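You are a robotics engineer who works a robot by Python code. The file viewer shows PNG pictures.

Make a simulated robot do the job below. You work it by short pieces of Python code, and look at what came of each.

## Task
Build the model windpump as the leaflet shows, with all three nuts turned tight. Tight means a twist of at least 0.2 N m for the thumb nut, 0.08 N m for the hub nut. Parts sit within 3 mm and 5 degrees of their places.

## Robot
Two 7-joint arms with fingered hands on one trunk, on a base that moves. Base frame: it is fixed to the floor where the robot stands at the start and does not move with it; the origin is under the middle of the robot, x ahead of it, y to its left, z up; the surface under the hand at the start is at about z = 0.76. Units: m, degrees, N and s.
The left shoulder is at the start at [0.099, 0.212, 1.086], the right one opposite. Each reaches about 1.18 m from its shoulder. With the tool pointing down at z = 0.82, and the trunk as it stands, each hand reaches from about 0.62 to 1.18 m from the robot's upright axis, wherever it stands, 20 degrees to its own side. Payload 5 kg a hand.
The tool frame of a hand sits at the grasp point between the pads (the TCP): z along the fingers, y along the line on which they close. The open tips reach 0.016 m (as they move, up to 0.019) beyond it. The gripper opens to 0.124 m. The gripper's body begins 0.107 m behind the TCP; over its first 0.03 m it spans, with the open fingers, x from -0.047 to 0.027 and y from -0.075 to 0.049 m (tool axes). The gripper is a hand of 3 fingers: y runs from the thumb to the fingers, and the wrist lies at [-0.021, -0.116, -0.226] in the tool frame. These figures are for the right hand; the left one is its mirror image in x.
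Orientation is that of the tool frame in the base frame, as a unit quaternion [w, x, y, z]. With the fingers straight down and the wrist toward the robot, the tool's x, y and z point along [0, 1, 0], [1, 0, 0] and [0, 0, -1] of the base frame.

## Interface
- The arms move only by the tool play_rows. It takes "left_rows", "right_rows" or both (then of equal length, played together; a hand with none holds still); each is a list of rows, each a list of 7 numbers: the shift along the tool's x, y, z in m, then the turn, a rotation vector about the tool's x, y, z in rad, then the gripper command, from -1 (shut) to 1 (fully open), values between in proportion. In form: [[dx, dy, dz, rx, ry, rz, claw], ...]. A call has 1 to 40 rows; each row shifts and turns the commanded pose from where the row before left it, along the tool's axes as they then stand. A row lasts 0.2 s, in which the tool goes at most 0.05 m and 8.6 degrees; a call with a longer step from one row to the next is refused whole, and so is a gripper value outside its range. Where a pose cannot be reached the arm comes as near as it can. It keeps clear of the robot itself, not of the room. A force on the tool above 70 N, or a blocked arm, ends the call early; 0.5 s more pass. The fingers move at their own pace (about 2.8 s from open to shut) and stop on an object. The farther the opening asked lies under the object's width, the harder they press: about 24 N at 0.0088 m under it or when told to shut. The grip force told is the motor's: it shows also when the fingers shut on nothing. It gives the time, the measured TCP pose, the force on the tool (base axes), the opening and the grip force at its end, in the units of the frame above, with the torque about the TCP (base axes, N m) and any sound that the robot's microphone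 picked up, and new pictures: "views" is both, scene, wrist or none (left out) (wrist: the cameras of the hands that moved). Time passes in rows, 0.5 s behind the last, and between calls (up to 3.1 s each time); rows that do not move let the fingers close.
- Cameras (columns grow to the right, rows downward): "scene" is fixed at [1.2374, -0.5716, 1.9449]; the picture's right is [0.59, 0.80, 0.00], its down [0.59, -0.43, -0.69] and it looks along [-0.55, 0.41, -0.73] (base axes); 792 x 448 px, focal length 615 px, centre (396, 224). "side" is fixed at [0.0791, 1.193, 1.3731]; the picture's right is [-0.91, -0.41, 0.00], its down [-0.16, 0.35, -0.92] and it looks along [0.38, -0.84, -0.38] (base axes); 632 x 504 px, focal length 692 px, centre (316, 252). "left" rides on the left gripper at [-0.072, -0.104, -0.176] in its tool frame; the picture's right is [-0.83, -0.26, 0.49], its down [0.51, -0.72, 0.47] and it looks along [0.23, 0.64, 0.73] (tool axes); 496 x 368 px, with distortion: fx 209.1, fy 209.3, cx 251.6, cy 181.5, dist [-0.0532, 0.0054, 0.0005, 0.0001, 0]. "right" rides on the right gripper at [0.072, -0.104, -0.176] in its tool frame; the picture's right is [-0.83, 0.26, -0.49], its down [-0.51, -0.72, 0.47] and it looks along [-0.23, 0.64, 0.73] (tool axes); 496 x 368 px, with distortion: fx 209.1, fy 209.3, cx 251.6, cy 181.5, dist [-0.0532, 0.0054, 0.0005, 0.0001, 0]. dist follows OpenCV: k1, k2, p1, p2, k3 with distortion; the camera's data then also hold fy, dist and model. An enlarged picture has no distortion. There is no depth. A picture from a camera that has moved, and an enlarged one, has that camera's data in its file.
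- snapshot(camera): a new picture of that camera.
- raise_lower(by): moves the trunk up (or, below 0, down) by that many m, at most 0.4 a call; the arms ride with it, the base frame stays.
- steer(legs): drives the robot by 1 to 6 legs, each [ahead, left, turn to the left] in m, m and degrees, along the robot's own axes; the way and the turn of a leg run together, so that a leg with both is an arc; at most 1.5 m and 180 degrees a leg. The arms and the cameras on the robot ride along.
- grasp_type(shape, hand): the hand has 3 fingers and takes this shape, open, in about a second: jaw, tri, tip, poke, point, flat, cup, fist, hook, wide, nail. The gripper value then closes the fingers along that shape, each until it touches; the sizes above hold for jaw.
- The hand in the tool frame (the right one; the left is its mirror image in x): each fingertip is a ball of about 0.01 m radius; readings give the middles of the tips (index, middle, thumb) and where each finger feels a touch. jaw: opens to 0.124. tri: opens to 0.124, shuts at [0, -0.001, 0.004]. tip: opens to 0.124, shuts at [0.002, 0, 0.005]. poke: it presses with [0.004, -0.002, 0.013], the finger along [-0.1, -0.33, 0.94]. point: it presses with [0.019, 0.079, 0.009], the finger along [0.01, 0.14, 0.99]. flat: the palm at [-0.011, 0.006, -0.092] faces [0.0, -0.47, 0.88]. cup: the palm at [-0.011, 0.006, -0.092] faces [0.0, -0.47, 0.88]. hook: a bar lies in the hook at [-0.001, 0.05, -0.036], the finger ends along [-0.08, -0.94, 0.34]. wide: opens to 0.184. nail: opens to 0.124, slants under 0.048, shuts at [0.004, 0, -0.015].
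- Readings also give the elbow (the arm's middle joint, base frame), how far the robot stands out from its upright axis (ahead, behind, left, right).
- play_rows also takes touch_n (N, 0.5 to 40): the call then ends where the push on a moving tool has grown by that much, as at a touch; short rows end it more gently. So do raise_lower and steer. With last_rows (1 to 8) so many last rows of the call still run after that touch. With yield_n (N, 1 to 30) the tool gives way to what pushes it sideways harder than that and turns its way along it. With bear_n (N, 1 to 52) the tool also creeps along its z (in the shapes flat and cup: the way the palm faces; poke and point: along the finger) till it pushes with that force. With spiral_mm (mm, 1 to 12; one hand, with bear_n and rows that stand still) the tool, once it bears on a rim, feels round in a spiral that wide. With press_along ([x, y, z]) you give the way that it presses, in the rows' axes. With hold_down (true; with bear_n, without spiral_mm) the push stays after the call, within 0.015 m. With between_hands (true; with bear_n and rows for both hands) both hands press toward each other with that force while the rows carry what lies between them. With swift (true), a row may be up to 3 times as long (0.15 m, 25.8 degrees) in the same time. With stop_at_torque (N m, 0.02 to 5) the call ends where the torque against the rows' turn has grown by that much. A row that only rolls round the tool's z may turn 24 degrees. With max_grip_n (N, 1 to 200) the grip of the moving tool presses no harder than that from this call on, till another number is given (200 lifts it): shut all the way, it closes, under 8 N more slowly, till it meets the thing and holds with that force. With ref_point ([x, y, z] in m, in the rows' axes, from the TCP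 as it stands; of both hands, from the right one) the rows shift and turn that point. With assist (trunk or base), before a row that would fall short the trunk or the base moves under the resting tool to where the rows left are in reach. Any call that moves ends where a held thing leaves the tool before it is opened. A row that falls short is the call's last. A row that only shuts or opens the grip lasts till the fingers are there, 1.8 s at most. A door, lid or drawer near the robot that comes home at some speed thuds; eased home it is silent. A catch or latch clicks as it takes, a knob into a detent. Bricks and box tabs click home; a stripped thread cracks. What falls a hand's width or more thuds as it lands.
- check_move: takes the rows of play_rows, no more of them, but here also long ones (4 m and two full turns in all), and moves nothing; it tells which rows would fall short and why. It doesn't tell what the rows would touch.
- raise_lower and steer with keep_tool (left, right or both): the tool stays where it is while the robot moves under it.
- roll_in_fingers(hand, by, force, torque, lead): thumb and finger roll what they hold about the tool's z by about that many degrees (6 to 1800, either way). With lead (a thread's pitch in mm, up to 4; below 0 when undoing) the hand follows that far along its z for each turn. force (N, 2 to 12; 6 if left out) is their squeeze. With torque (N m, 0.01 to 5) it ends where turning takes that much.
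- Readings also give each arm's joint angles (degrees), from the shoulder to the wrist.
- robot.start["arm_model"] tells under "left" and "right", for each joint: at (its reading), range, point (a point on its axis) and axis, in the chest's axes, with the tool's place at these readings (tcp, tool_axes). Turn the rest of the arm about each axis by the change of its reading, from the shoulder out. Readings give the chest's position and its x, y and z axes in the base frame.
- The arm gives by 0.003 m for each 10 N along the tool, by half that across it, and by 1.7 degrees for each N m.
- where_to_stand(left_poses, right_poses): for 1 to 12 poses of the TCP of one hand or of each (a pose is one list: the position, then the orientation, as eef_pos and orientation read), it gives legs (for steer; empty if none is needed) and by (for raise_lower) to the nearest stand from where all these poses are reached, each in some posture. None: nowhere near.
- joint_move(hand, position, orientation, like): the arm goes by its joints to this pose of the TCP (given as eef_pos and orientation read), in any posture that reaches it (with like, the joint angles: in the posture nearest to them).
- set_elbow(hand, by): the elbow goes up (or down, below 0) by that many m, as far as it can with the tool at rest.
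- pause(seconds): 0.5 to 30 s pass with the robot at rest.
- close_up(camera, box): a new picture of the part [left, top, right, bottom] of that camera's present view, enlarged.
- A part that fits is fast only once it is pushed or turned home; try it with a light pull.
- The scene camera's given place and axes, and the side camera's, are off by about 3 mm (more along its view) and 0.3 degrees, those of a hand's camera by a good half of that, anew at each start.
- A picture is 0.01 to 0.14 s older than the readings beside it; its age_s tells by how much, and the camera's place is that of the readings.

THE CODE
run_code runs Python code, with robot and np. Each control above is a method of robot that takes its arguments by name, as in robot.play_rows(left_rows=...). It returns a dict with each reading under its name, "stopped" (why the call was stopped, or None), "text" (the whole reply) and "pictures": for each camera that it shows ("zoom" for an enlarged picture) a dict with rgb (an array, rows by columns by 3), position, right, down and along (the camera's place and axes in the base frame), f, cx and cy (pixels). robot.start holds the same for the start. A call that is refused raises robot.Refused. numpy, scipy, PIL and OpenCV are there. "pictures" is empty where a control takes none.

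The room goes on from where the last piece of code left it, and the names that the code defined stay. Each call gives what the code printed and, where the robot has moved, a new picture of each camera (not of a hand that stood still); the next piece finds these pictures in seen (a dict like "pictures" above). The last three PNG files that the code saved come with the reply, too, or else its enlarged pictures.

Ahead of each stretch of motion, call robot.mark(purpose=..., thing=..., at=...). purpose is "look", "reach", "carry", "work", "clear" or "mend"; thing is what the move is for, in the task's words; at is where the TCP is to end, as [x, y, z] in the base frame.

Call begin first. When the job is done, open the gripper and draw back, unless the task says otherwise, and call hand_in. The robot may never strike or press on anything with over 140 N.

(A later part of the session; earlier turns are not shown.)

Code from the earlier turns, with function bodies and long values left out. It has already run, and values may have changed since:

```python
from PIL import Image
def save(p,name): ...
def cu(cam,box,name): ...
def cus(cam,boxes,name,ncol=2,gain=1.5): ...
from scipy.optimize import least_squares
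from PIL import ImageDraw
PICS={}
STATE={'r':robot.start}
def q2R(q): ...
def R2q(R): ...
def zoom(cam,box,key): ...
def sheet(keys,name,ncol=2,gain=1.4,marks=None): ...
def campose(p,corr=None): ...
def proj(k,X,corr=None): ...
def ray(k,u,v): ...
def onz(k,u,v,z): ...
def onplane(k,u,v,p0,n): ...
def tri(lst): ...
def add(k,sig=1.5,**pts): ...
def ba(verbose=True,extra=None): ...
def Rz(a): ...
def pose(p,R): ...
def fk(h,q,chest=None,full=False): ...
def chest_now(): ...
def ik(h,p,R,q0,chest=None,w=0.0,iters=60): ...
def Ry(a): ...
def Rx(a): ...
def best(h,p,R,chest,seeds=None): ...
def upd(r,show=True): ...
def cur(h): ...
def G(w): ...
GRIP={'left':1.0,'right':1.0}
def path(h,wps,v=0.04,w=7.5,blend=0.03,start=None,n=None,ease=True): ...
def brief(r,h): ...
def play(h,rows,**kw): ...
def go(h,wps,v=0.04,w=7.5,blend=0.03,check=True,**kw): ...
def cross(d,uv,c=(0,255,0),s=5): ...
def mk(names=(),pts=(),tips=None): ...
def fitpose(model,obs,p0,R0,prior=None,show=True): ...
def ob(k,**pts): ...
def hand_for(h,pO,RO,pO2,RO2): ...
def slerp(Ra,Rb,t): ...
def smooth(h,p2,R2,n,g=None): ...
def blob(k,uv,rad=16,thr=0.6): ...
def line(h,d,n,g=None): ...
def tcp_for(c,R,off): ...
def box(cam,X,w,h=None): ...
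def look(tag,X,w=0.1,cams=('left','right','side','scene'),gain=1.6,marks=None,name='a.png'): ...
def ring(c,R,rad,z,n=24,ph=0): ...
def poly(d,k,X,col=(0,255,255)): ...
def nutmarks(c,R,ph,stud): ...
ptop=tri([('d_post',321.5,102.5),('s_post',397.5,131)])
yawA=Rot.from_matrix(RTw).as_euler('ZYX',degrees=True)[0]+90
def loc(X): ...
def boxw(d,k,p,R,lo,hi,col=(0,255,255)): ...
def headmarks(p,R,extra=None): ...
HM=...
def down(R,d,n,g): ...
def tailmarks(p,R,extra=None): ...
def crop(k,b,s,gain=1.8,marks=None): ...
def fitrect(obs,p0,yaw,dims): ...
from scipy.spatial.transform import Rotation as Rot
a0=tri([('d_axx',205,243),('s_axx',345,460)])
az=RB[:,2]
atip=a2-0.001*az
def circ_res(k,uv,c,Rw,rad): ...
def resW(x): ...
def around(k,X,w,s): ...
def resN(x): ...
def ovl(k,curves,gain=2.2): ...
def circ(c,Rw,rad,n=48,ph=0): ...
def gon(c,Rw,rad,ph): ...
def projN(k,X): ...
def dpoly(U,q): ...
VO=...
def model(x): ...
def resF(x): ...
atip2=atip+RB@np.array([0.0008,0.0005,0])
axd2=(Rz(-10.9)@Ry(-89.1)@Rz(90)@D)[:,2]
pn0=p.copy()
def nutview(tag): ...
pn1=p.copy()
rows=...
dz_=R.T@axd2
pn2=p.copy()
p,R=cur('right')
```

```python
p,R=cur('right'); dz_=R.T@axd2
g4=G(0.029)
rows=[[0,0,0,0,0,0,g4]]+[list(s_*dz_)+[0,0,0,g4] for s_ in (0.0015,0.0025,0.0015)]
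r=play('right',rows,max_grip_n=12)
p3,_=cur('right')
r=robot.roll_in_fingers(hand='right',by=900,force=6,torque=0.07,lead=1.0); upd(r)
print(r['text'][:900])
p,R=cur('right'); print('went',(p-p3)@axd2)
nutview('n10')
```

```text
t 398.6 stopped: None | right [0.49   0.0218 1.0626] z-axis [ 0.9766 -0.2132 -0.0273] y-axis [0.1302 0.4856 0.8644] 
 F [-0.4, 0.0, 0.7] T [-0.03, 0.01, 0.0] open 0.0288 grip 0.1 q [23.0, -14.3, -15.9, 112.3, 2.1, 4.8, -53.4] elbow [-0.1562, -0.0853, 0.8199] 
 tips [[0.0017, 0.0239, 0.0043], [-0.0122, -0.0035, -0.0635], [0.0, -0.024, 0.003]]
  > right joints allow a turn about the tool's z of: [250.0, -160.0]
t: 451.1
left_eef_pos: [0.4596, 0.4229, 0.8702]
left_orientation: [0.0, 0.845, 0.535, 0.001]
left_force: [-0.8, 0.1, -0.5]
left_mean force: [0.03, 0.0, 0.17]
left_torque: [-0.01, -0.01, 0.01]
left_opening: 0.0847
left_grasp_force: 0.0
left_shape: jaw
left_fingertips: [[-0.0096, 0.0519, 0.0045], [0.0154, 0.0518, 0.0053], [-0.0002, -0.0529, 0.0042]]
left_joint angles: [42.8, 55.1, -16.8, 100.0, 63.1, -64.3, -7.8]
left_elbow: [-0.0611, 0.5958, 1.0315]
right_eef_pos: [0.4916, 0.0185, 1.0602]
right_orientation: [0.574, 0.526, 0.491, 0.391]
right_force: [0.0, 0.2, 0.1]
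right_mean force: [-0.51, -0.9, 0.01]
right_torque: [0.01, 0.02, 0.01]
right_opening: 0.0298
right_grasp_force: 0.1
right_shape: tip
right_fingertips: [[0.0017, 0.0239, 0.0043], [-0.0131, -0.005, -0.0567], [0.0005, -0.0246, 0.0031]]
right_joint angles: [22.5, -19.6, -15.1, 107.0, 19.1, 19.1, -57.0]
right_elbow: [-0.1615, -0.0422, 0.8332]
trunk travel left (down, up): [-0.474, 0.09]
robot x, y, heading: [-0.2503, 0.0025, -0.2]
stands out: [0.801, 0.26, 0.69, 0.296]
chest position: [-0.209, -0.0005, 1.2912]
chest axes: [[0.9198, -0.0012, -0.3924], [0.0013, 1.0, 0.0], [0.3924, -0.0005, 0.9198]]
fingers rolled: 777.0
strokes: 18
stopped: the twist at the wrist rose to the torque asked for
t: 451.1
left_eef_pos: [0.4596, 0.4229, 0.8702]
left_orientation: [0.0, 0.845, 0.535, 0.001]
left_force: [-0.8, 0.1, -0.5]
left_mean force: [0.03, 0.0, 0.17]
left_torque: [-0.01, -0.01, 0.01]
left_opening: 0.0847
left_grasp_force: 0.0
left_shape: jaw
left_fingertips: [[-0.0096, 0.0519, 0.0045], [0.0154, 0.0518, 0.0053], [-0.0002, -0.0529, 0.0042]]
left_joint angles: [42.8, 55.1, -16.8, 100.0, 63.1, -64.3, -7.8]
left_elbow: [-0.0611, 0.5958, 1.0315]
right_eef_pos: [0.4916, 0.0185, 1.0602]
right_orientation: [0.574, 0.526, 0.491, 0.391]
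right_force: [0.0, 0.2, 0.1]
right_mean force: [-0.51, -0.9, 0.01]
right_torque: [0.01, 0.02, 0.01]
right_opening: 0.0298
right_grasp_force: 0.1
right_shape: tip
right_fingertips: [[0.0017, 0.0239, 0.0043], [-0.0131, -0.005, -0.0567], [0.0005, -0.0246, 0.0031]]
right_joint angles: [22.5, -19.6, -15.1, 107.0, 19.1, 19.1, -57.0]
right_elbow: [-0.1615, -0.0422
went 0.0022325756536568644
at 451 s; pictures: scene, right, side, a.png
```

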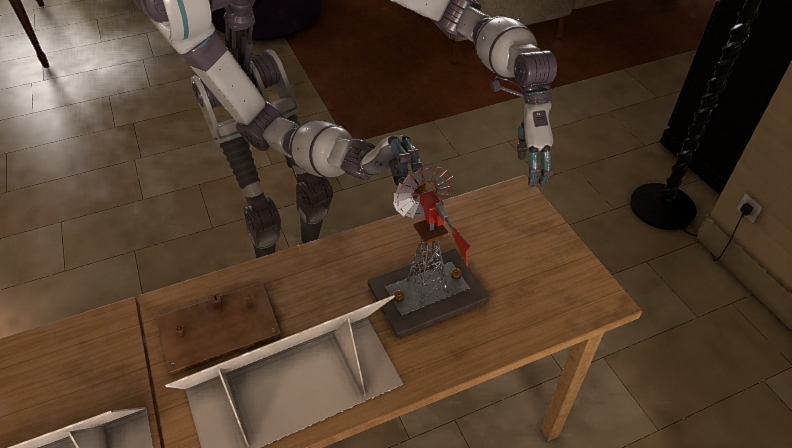

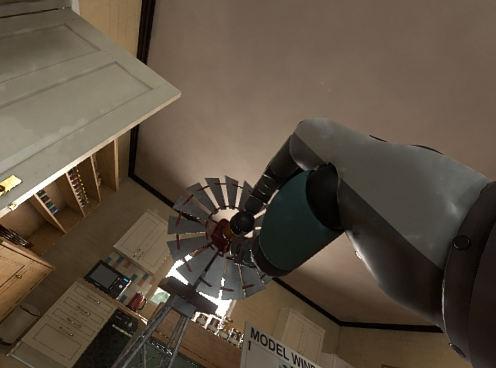

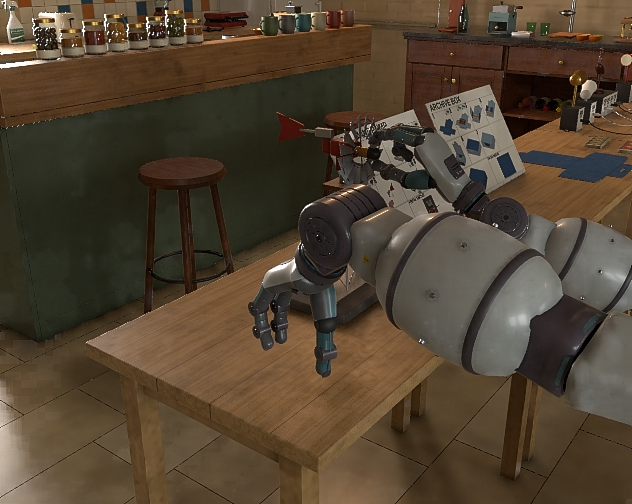

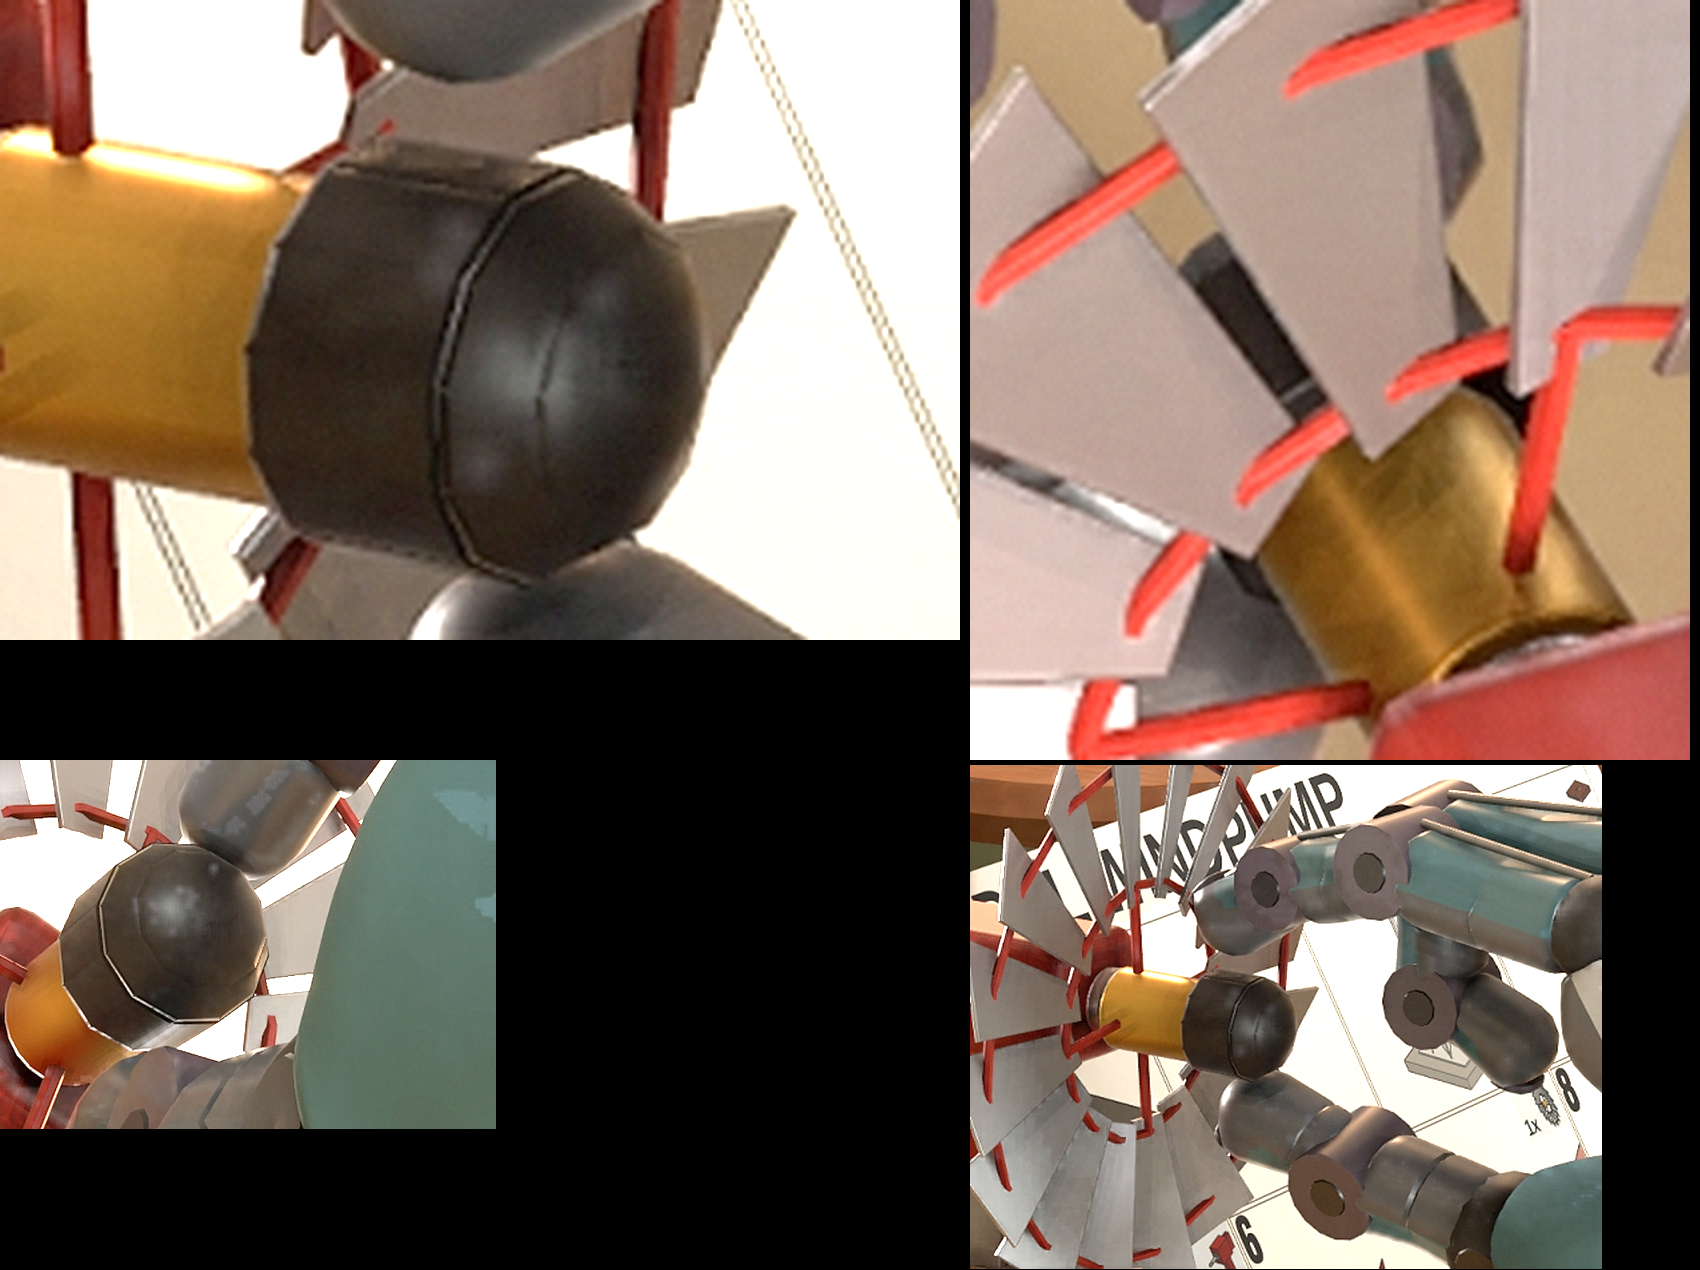

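```python
look('h2',np.array([0.58,0.005,1.04]),0.26,cams=('side','scene'))
look('h3',atip+0.01*az,0.1,cams=('side','scene'))
sheet(['d_h2','s_h2','d_h3','s_h3'],'a.png',gain=1.5)
p,R=cur('right'); print(p,R)
```

```text
[0.4916 0.0185 1.0602] [[ 0.2122  0.0677  0.9749]
 [ 0.9653  0.141  -0.2199]
 [-0.1523  0.9877 -0.0354]]
at 451 s; pictures: a.png
```

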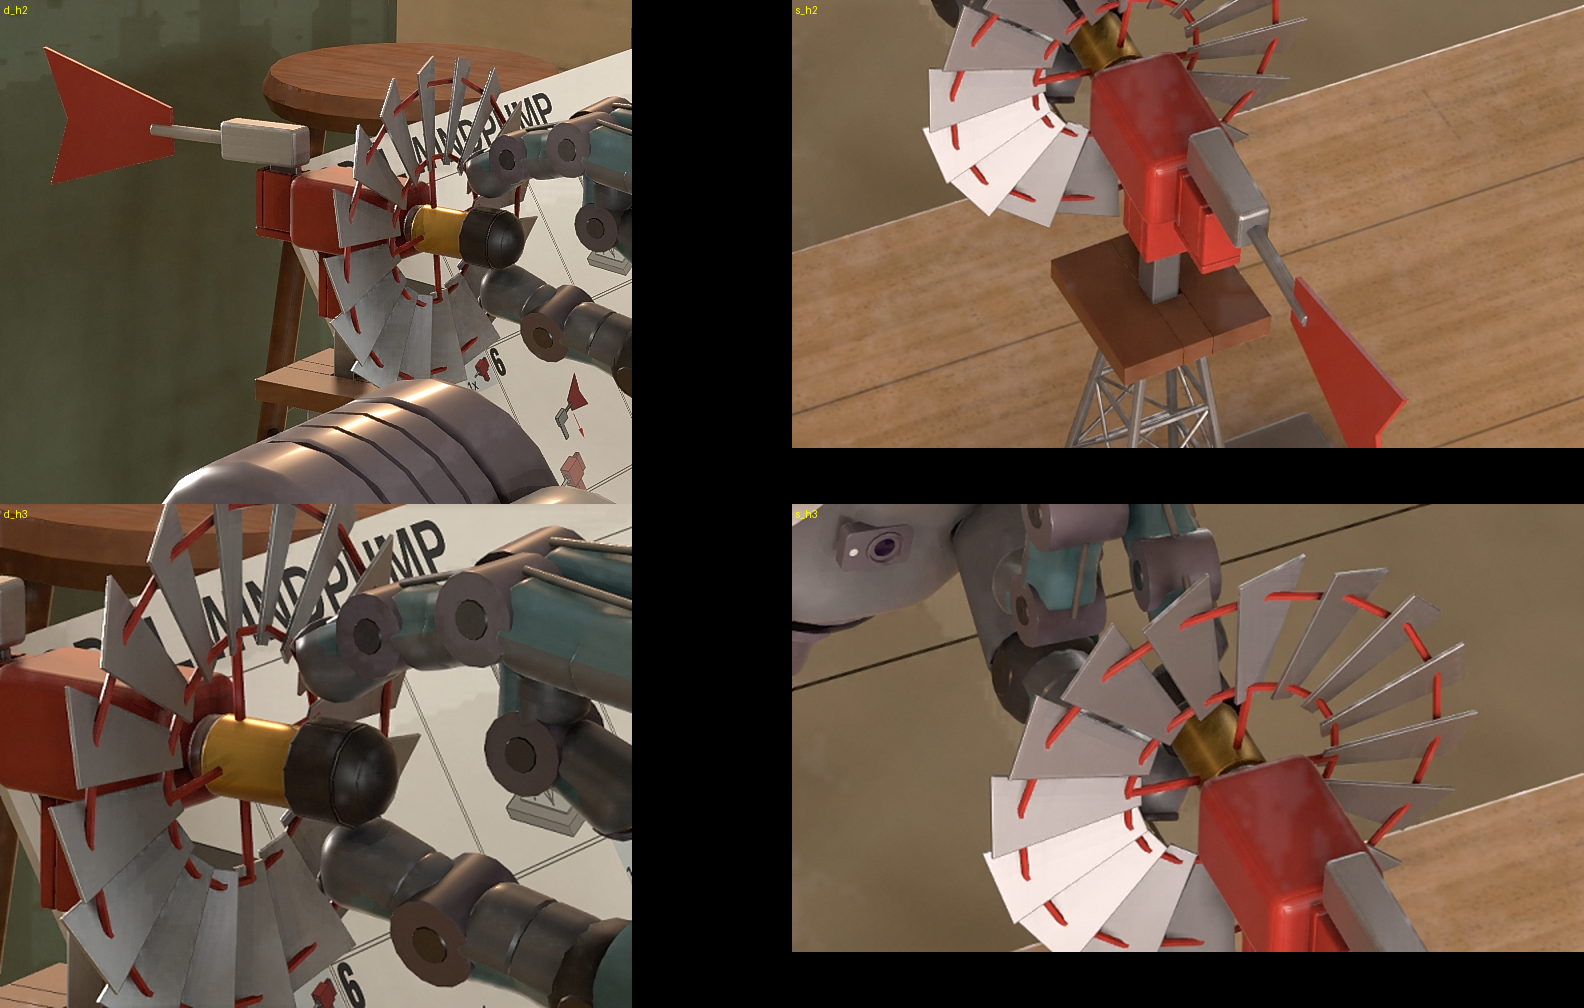

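```python
RA=Rz(yawA)
def rel(X): return np.round(1000*RA.T@(X-ptop),1)
vane=tri([('d_h2',44,47),('s_h2',615,401)]); rodE=tri([('d_h2',152,130),('s_h2',512,321)])
jT=tri([('d_h3',237,126),('s_h3',458,184)]); jP=tri([('d_h3',171,296),('s_h3',544,253)])
print('vane',rel(vane),'rod',rel(rodE),'jT',rel(jT),'jP',rel(jP),'old tip',rel(atip),'old root',rel(a0),'atip2',rel(atip2))
jT0=tri([('d_ax2',237,120),('s_ax2',454,185)]); print('jT before',rel(jT0))
print('yaw now',np.degrees(np.arctan2((rel(vane)-rel(jT))[1],(rel(vane)-rel(jT))[0])))
# platform corners and post
print([rel(onz('s_h2',u-792,v,0.990)) for u,v in [(1051,260),(1125,372),(1270,316)]])
print(HM if len(str(HM))<900 else HM.keys())
crop('r_n10',[20,40,330,330],3,gain=1.0); crop('d_n10',[190,190,340,330],6,gain=1.0)
S=Image.new('RGB',(1850,880)); S.paste(ovl('r_n10x',[],2.0),(0,0)); S.paste(ovl('d_n10x',[],2.6),(940,0)); S.save('a.png')
```

```text
vane [165.2 -10.4  62.5] rod [104.4  -7.4  34.9] jT [-40.    5.9  44.2] jP [-39.1  32.   10. ] old tip [-69.6  -0.2  16.9] old root [-34.8  -0.8  15.8] atip2 [-69.6   0.3  16.1]
jT before [-39.1   4.3  45.2]
yaw now -4.541736364090363
[array([-28. , -27. , -54.1]), array([ 28.7, -27.9, -54.1]), array([ 27.5,  28. , -54.1])]
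{'ax': [-0.0693, 0, 0], 'sRL': [0.0091, 0.0091, -0.0427], 'sFL': [-0.0091, 0.0091, -0.0427], 'sFR': [-0.0091, -0.0091, -0.0427], 'sRR': [0.0091, -0.0091, -0.0427], 'tTL': [0.045, 0.0062, 0.0143], 'tTR': [0.045, -0.0062, 0.0143], 'tBL': [0.045, 0.0062, -0.0143], 'tBR': [0.045, -0.0062, -0.0143]}
at 451 s; pictures: a.png
```

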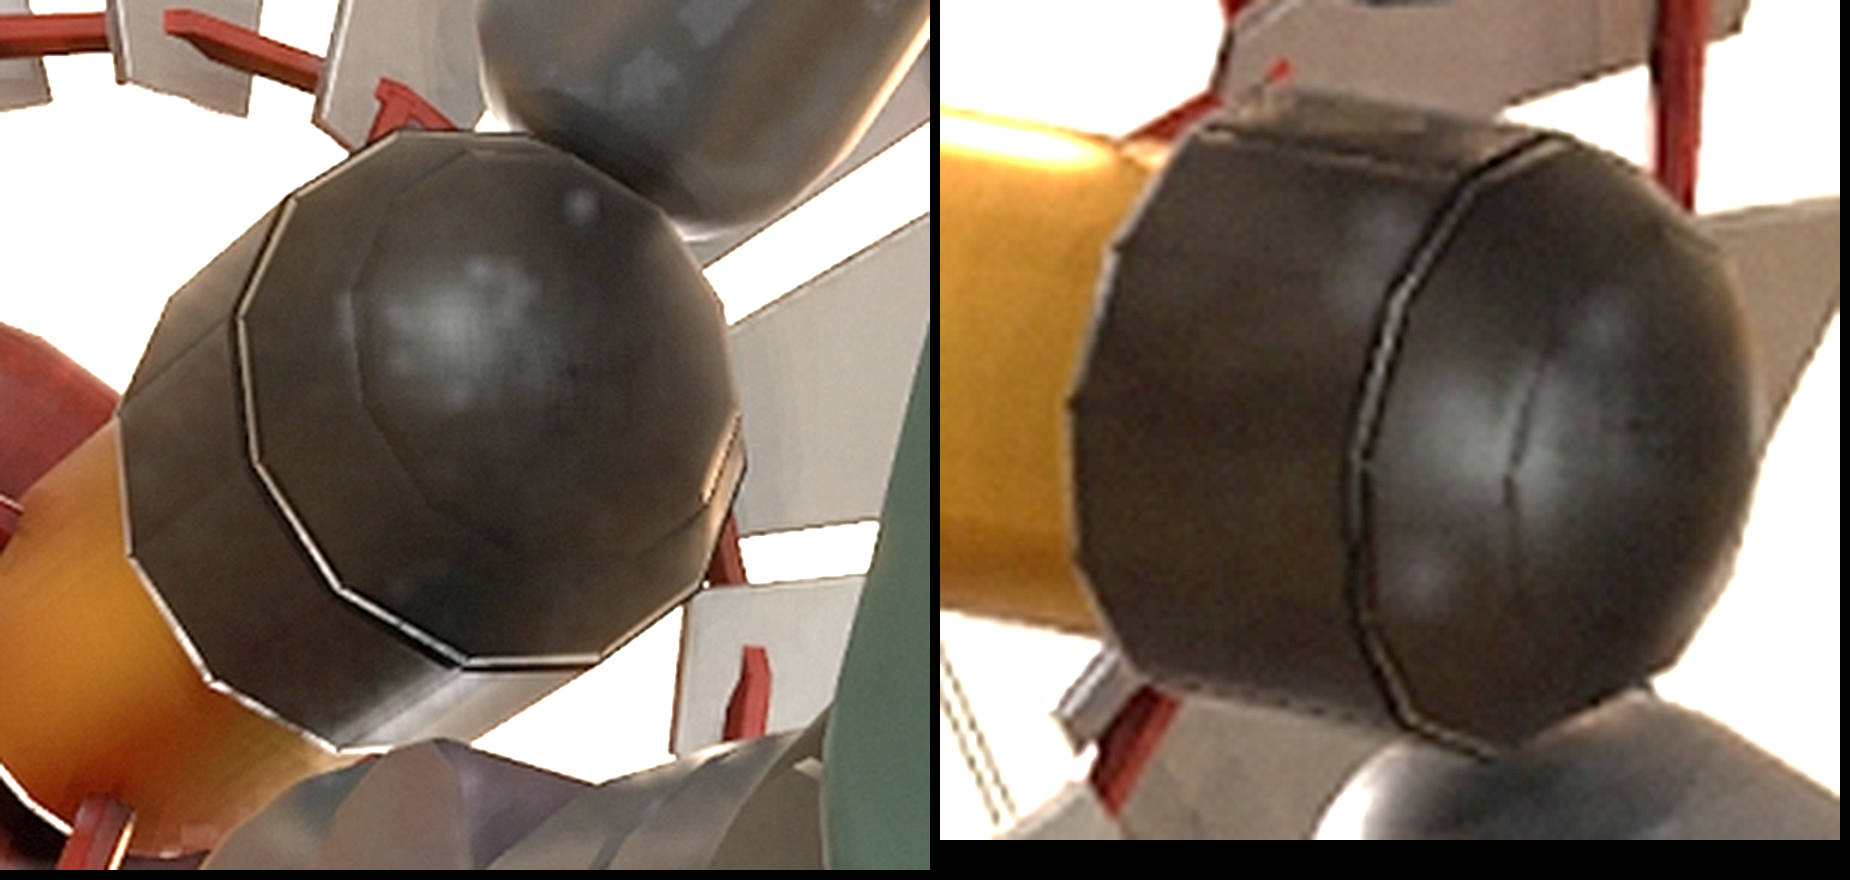

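```python
def fitnut(VO,p,R,x0,prior=None):
    def res(x):
        Rn=R@Rot.from_rotvec([x[3],x[4],0]).as_matrix(); c=p+R@x[:3]; out=[]
        for (k,top),uv in VO.items():
            U=projN(k,circ(c-top*0.0126*Rn[:,2],Rn,0.012,12,np.radians(x[5])))
            if k[0]=='r' and len(x)>6: U=U+x[6:8]
            for q in uv: dd_=U-np.array(q); out+=list(dd_[np.argmin((dd_**2).sum(1))]/22.)
        return np.array(out)
    b_=None
    for ph_ in (0,10,20):
        x0_=np.array(x0,float); x0_[5]=ph_
        s=least_squares(res,x0_,x_scale=([1e-3]*3+[0.02,0.02,3,10,10])[:len(x0)],loss='soft_l1',f_scale=0.3)
        if b_ is None or s.cost<b_.cost: b_=s
    x=b_.x; Rn=R@Rot.from_rotvec([x[3],x[4],0]).as_matrix(); c=p+R@x[:3]
    print(np.round(x,4),np.degrees(x[3:5]),'cost',b_.cost,'mid in tool',R.T@(c-0.0063*Rn[:,2]-p))
    return c,Rn,x
VR={('r_n10x',1):[(398,131),(288,200),(236,318),(250,463),(335,592),(462,665),(598,662),(703,587),(746,462)],('r_n10x',0):[(170,298),(117,415),(128,556),(208,685),(338,750)]}
VD={('d_n10x',1):[(528,175),(452,300),(415,462),(420,622),(465,722),(610,132)],('d_n10x',0):[(262,125),(172,245),(127,400),(133,565),(195,672)]}
p,R=cur('right')
c1,Rn1,x1=fitnut(VR,p,R,[0.003,0.001,0.013,0,0,0]); print(rel(c1),RA.T@Rn1[:,2])
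c2_,Rn2,x2=fitnut({**VR,**VD},p,R,[0.003,0.001,0.013,0,0,0,0,0]); print(rel(c2_),RA.T@Rn2[:,2])
# as held before (hand camera only)
k5={k:v for k,v in VO.items() if k[0]=='r_n5x'}; k5[('r_n5x',1)]=k5[('r_n5x',1)]+[(515,62)]
p5=np.array([0.4692,0.0266,1.0624]); z5=np.array([0.9818,-0.1871,-0.0316]); y5=np.array([0.1873,0.9823,0.0041]); R5=np.c_[np.cross(y5,z5),y5,z5]
_=fitnut(k5,p5,R5,[0.002,0.001,0.017,0,0,0])
print('hand rel',rel(p),RA.T@R[:,2])
```

```text
[  0.0089   0.0028   0.0121  -0.0214  -0.0335 -42.4457] [-1.2244 -1.919 ] cost 0.1286306684040059 mid in tool [0.0091 0.0027 0.0058]
[-59.   5.  17.] [ 0.9975 -0.0699 -0.0092]
[  0.0072   0.0001   0.0112  -0.0259  -0.0379 -12.3757 -21.8234 -68.399 ] [-1.4842 -2.1727] cost 0.7595786782265475 mid in tool [ 0.0074 -0.0001  0.005 ]
[-60.    3.   14.6] [ 0.9973 -0.0736 -0.004 ]
[ 0.0032  0.0012  0.0149 -0.0572  0.0081 14.6271] [-3.2775  0.4628] cost 0.15665018615040877 mid in tool [0.0031 0.0008 0.0086]
hand rel [-71.5  -3.7  16.1] [ 0.9986 -0.0401 -0.0354]
at 451 s; pictures: none, as the robot has not moved
```

```python
p,R=cur('right')
GRIP['right']=G(0.030)
zt=RA@np.array([1,-0.04,-0.012]); zt/=np.linalg.norm(zt)
rv=np.cross(R[:,2],zt); R2=Rot.from_rotvec(rv).as_matrix()@R@Rz(2.0)
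p2=p+R@np.array([0.0058,0.0012,0.0])
rows=smooth('right',p2,R2,3,G(0.030)); print(np.round(rows,4))
r=play('right',rows,touch_n=2.5)
nutview('n11')
p,R=cur('right'); print(rel(p))
```

```text
[[ 0.0015  0.0003  0.     -0.0058 -0.0008  0.0087 -0.5161]
 [ 0.0029  0.0006  0.     -0.0116 -0.0015  0.0175 -0.5161]
 [ 0.0015  0.0003  0.     -0.0058 -0.0008  0.0087 -0.5161]]
t 452.1 stopped: None | right [0.4909 0.0241 1.0622] z-axis [ 0.975  -0.2217 -0.0125] y-axis [0.0391 0.1161 0.9925] 
 F [0.5, -0.5, -0.2] T [-0.02, 0.01, 0.01] open 0.0314 grip 0.0 q [23.5, -17.7, -17.1, 105.6, 24.7, 22.8, -60.4] elbow [-0.1541, -0.0543, 0.83] 
 tips [[0.0019, 0.0247, 0.0049], [-0.0138, -0.0042, -0.0568], [0.0002, -0.0263, 0.0031]]
  > right joints allow a turn about the tool's z of: [220.0, -220.0]
[-73.2   1.7  18.1]
at 452 s; pictures: scene, right, side, a.png
```

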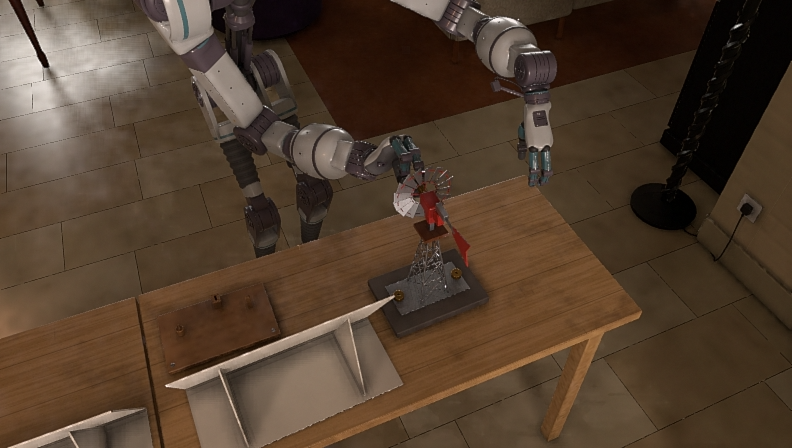

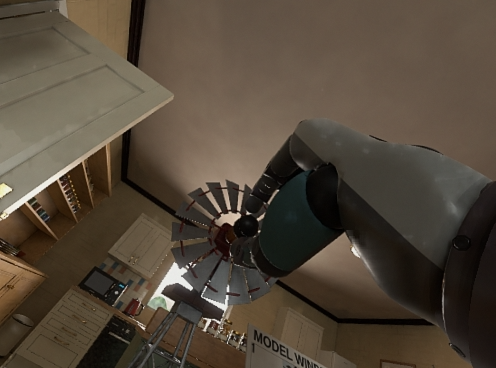

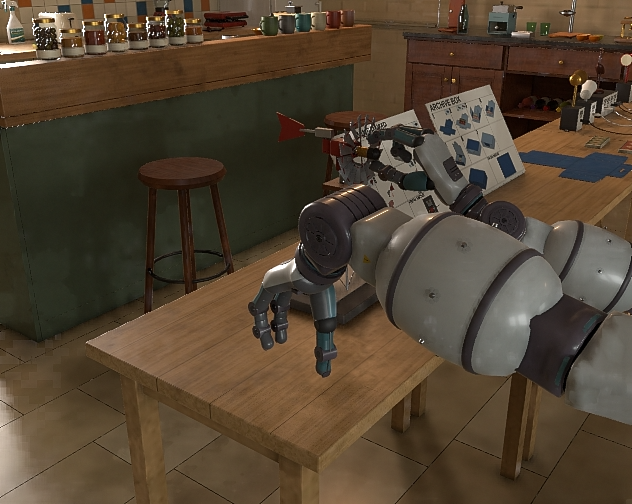

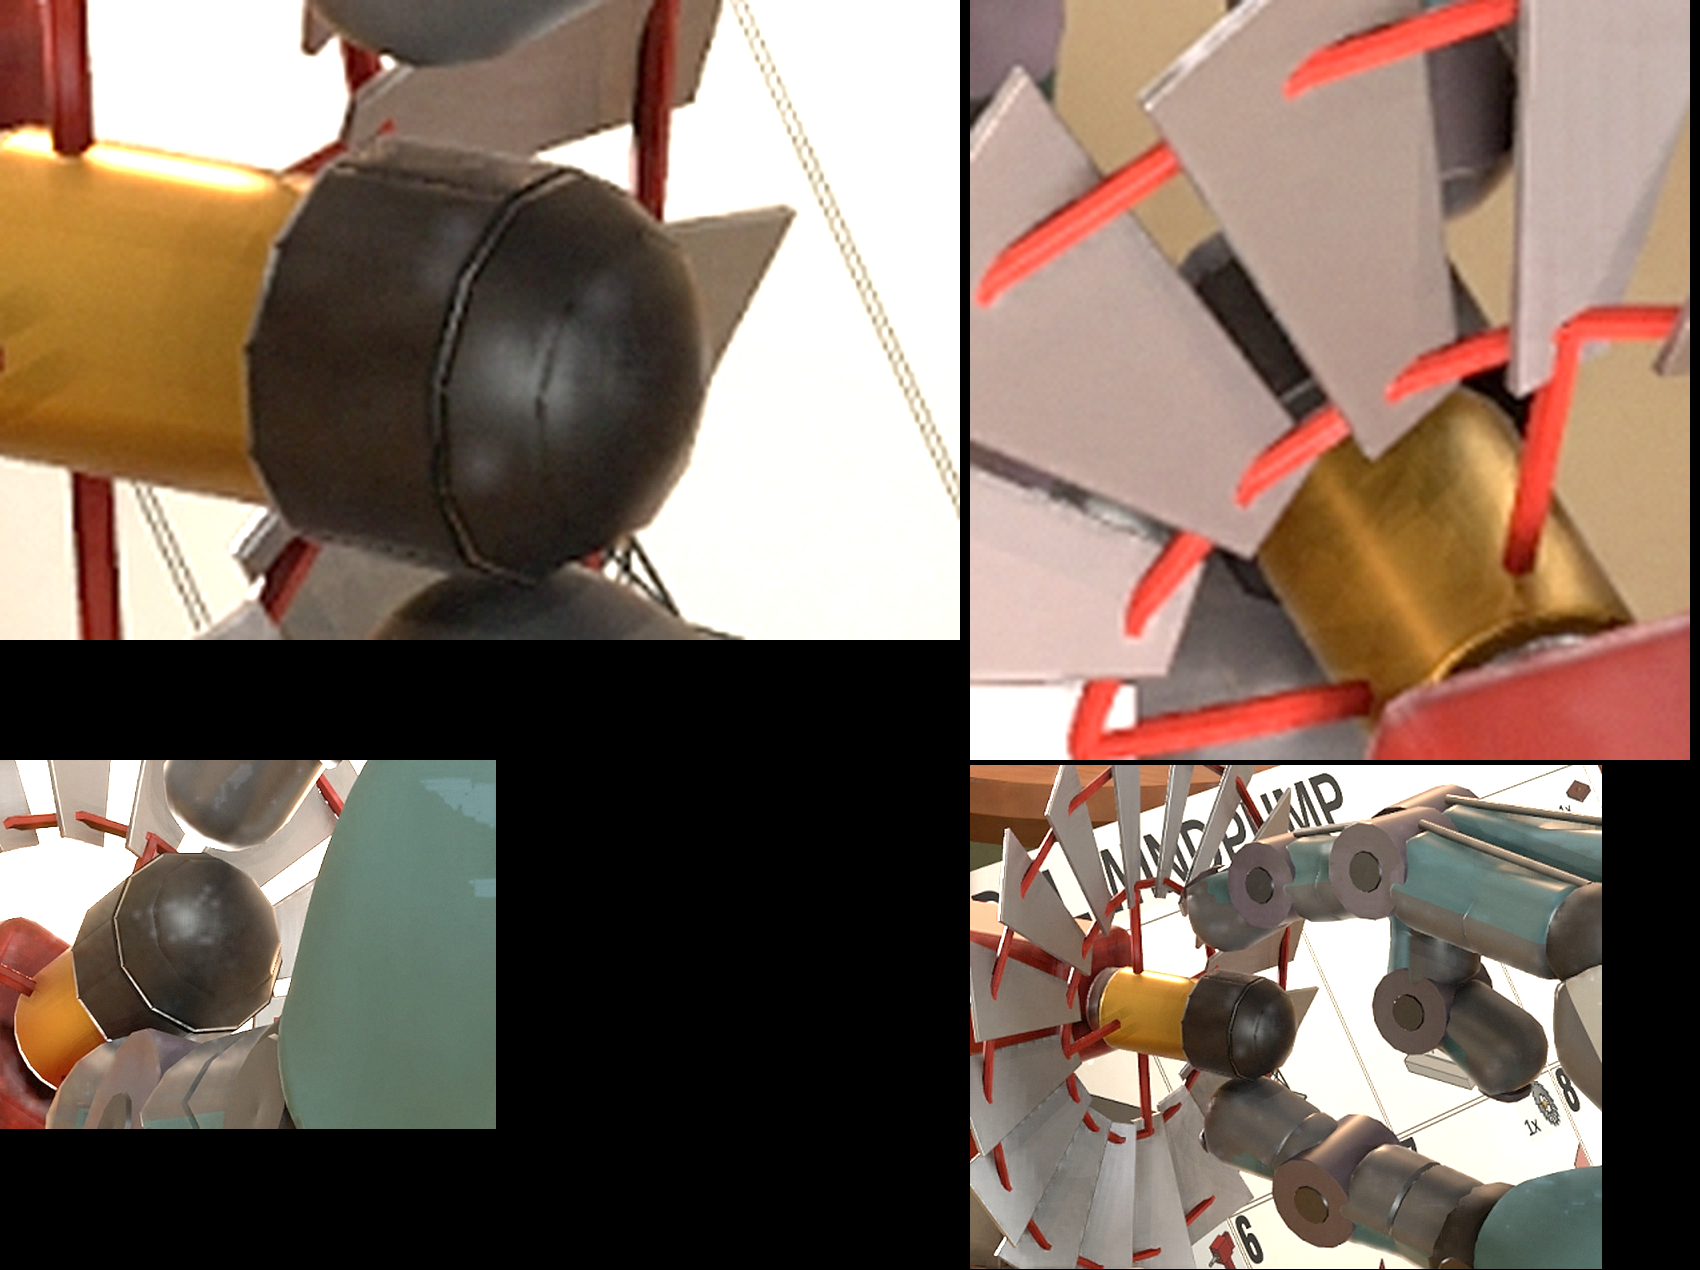

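```python
VR2={('r_n11',1):[(160,93),(131,115),(114,153),(119,203),(149,247),(193,271),(239,269),(272,243),(281,203)],('r_n11',0):[(89,149),(73,189),(79,238),(107,281)]}
c3,Rn3,x3=fitnut(VR2,p,R,[0.003,0.001,0.013,0,0,0]); print(rel(c3))
print('fixed cams, in tool',R.T@(c2_-0.0063*Rn2[:,2]-p))
tips=np.array(STATE['r']['right_fingertips'])
ims=[]
for k in ('d_n11','r_n11'):
    im=ovl(k,[(gon(c2_,Rn2,0.012,x2[5]),'lime'),(gon(c2_-0.0126*Rn2[:,2],Rn2,0.012,x2[5]),'lime')],1.5); dr=ImageDraw.Draw(im); o_,Rc=campose(PICS[k])
    for t in tips:
        X=p+R@t; u,v=proj(k,X); rr=PICS[k]['f']*0.010/((X-o_)@Rc[:,2]); dr.ellipse([u-rr,v-rr,u+rr,v+rr],outline='cyan')
    ims.append(im)
S=Image.new('RGB',(632+496,504)); S.paste(ims[0],(0,0)); S.paste(ims[1],(632,0)); S.resize((1692,756)).save('a.png')
```

```text
[ 0.0025 -0.0019  0.012   0.0206 -0.0419 17.422 ] [ 1.179  -2.4012] cost 0.046409281571245194 mid in tool [ 0.0028 -0.0017  0.0057]
[-61.1   3.4  15.8]
fixed cams, in tool [ 0.0024 -0.003   0.0069]
at 452 s; pictures: a.png
```

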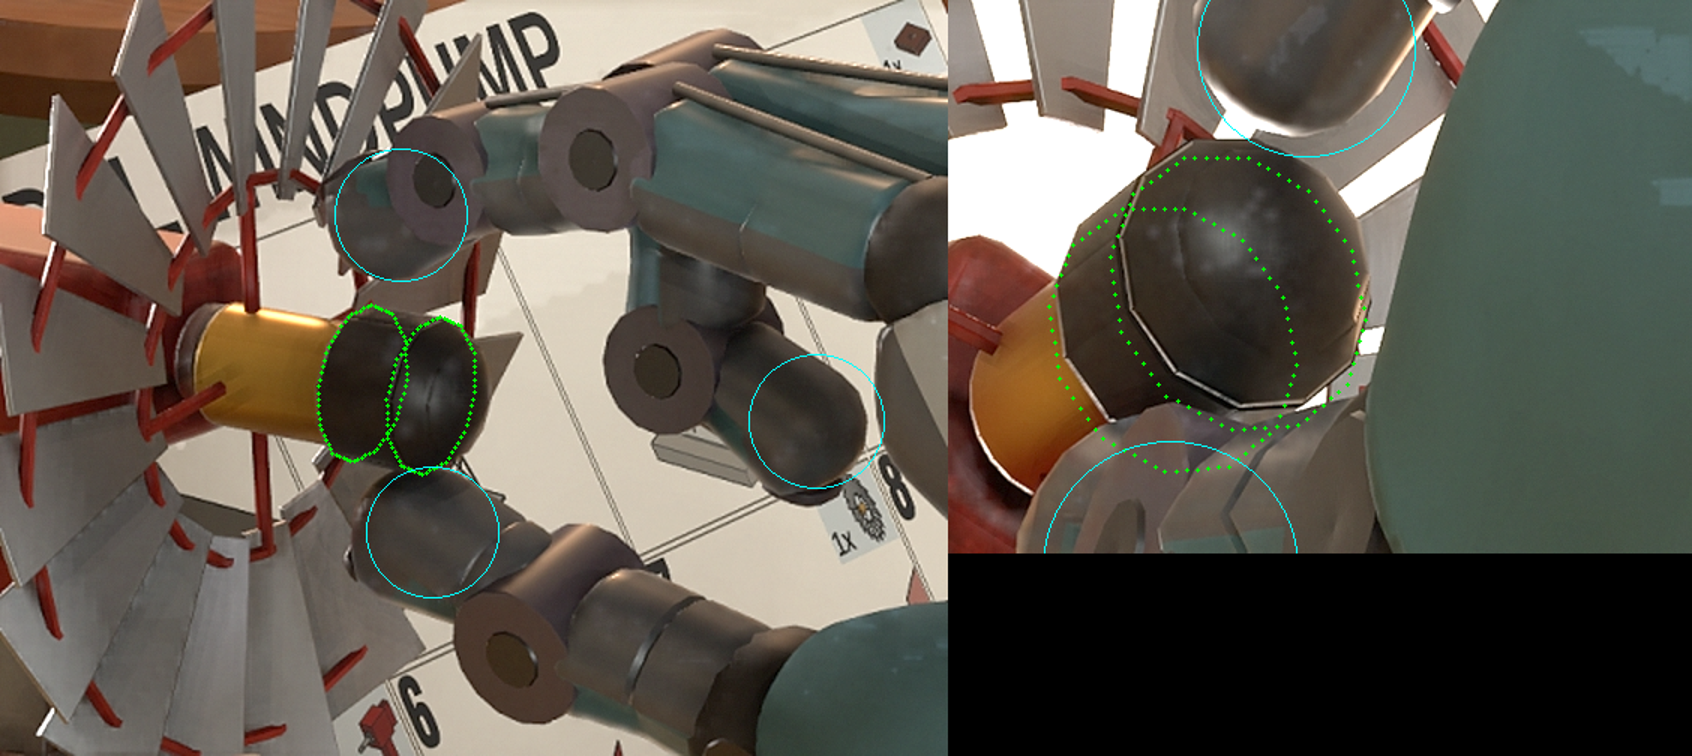

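```python
g5=G(0.027)
r=play('right',[[0,-0.0022,0,0,0,0,g5],[0,0,0,0,0,0,-1],[0,0,0,0,0,0,-1],[0,0,0,0,0,0,-1],[0,0,0,0,0,0,-1]],max_grip_n=18)
GRIP['right']=-1
print([l for l in r['text'].split('\n') if 'right' in l and ('force' in l or 'torque' in l)])
p,R=cur('right'); T0=np.array(r['right_torque']); R_0=R.copy()
tch=r['right_touch']; print(tch)
rows=[[0,0,0,0,0,np.radians(1.0),-1]]*36
r=play('right',rows,stop_at_torque=0.11,ref_point=[0.0012,0.0,0.005])
p,R=cur('right'); print('turned',np.degrees(Rot.from_matrix(R_0.T@R).as_rotvec()),'twist',np.array(r['right_torque'])@R[:,2],'before',T0@R[:,2])
print([l for l in r['text'].split('\n') if 'sound' in l or 'heard' in l or 'crack' in l])
nutview('n12')
```

```text
t 454.3 stopped: None | right [0.4922 0.0244 1.0602] z-axis [ 0.9751 -0.2216 -0.0107] y-axis [0.0369 0.1144 0.9928] 
 F [0.8, -0.7, 0.1] T [0.08, -0.05, -0.04] open 0.0195 grip 18.1 q [23.8, -16.7, -17.9, 105.3, 27.7, 23.6, -62.7] elbow [-0.1504, -0.0642, 0.8286] 
 tips [[0.0024, 0.0176, 0.005], [-0.0129, -0.0041, -0.0691], [0.0003, -0.0193, 0.0027]]
  > right_touch: [[0.0024, 0.011, 0.0043], -, [-0.0003, -0.0122, 0.0032]]
  > right joints allow a turn about the tool's z of: [220.0, -220.0]
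['right_force: [0.8, -0.7, 0.1]', 'right_mean force: [0.61, -0.61, 0.24]', 'right_torque: [0.08, -0.05, -0.04]', 'right_grasp_force: 18.1']
[[0.0024, 0.011, 0.0043], None, [-0.0003, -0.0122, 0.0032]]
t 458.4 stopped: stopped in row 15 (right hand): the torque grew by the amount asked; the commanded pose is now the measured one | right [0.4923 0.0254 1.0601] z-axis [ 0.9763 -0.2162 -0.0122] y-axis [-0.0122 -0.1111  0.9937] 
 F [0.4, -0.9, 0.9] T [-0.14, -0.03, 0.06] open 0.0195 grip 17.8 q [30.1, -6.4, -29.3, 102.3, 57.2, 42.6, -74.9] elbow [-0.0996, -0.1399, 0.8162] 
 tips [[0.0027, 0.0178, 0.0047], [-0.0139, -0.0029, -0.0705], [-0.0016, -0.0198, 0.0025]]
  > right_touch: [[0.0021, 0.0115, 0.005], -, [-0.0015, -0.0119, 0.0013]]
  > right joints allow a turn about the tool's z of: [210.0, -230.0]
  > stopped in row 15 (right hand): the torque grew by the amount asked; the commanded pose is now the measured one
turned [ 0.0839  0.3176 13.2517] twist -0.13092125793903703 before 0.08940103849296653
[]
at 458 s; pictures: scene, right, side, a.png
```

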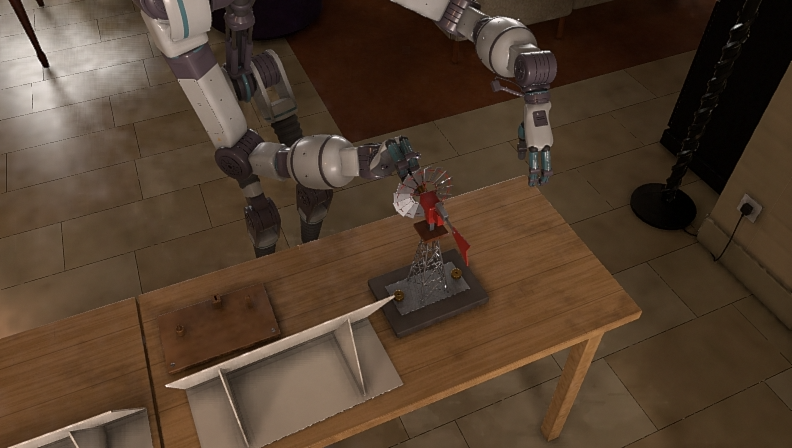

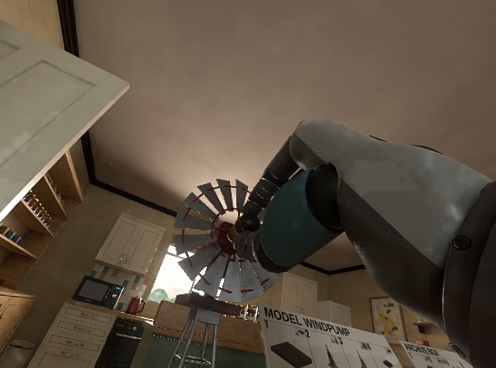

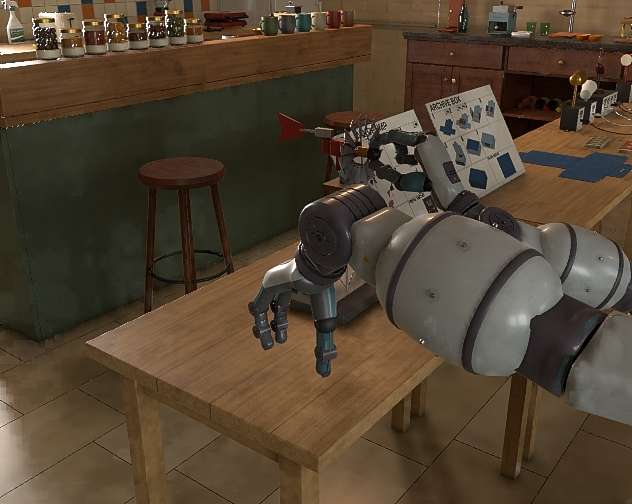

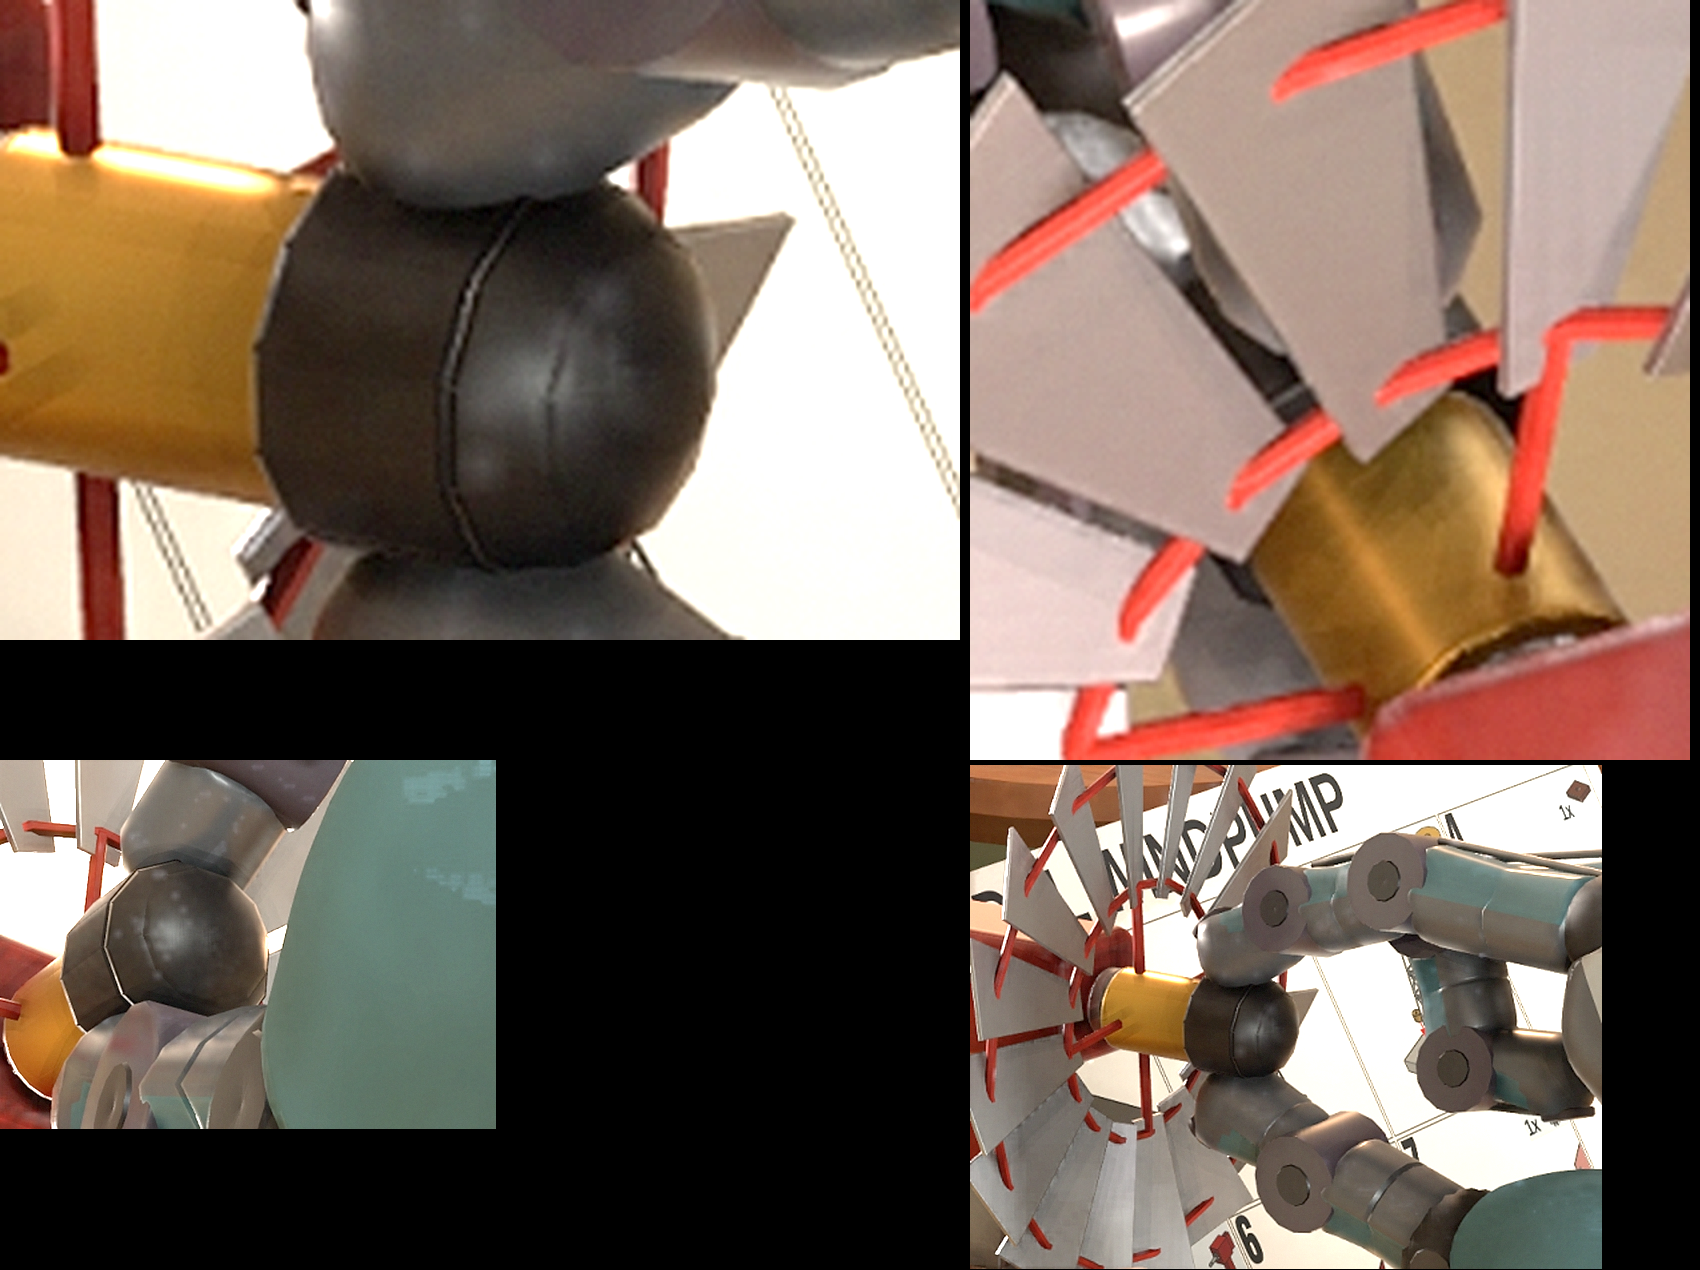

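```python
tw=[]
for i in range(3):
    r=robot.pause(seconds=0.5); STATE['r']=r
    p,R=cur('right'); tw.append(np.array(r['right_torque'])@R[:,2]); print(r['right_torque'],r.get('right_mean force'),r.get('right_mean torque'),r['right_grasp_force'])
print(tw,np.mean(tw)); print(r['text'][-700:])
```

```text
[-0.15, -0.01, 0.02] [0.69, -0.88, 0.83] None 18.1
[-0.13, -0.04, 0.03] [1.09, -0.61, 0.88] None 18.0
[-0.17, 0.0, 0.02] [0.69, -0.77, 0.9] None 18.1
[np.float64(-0.14452096065594078), np.float64(-0.11848594015811069), np.float64(-0.16613254039757325)] -0.1430464804038749
ight_force: [0.1, -1.3, 0.1]
right_mean force: [0.69, -0.77, 0.9]
right_torque: [-0.17, 0.0, 0.02]
right_opening: 0.0195
right_grasp_force: 18.1
right_shape: tip
right_fingertips: [[0.0018, 0.017, 0.0055], [-0.0139, -0.0029, -0.0705], [-0.0016, -0.0198, 0.0025]]
right_touch: [[0.0022, 0.01, 0.0052], -, [-0.0006, -0.0129, 0.0022]]
right_joint angles: [30.0, -6.4, -29.2, 102.3, 57.2, 42.6, -75.0]
right_elbow: [-0.0996, -0.1399, 0.8162]
trunk travel left (down, up): [-0.473, 0.09]
robot x, y, heading: [-0.2503, 0.0025, -0.2]
stands out: [0.801, 0.26, 0.69, 0.285]
chest position: [-0.2075, -0.0003, 1.2899]
chest axes: [[0.9195, -0.0012, -0.3931], [0.0013, 1.0, 0.0001], [0.3931, -0.0006, 0.9195]]
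at 460 s; pictures: scene, side
```

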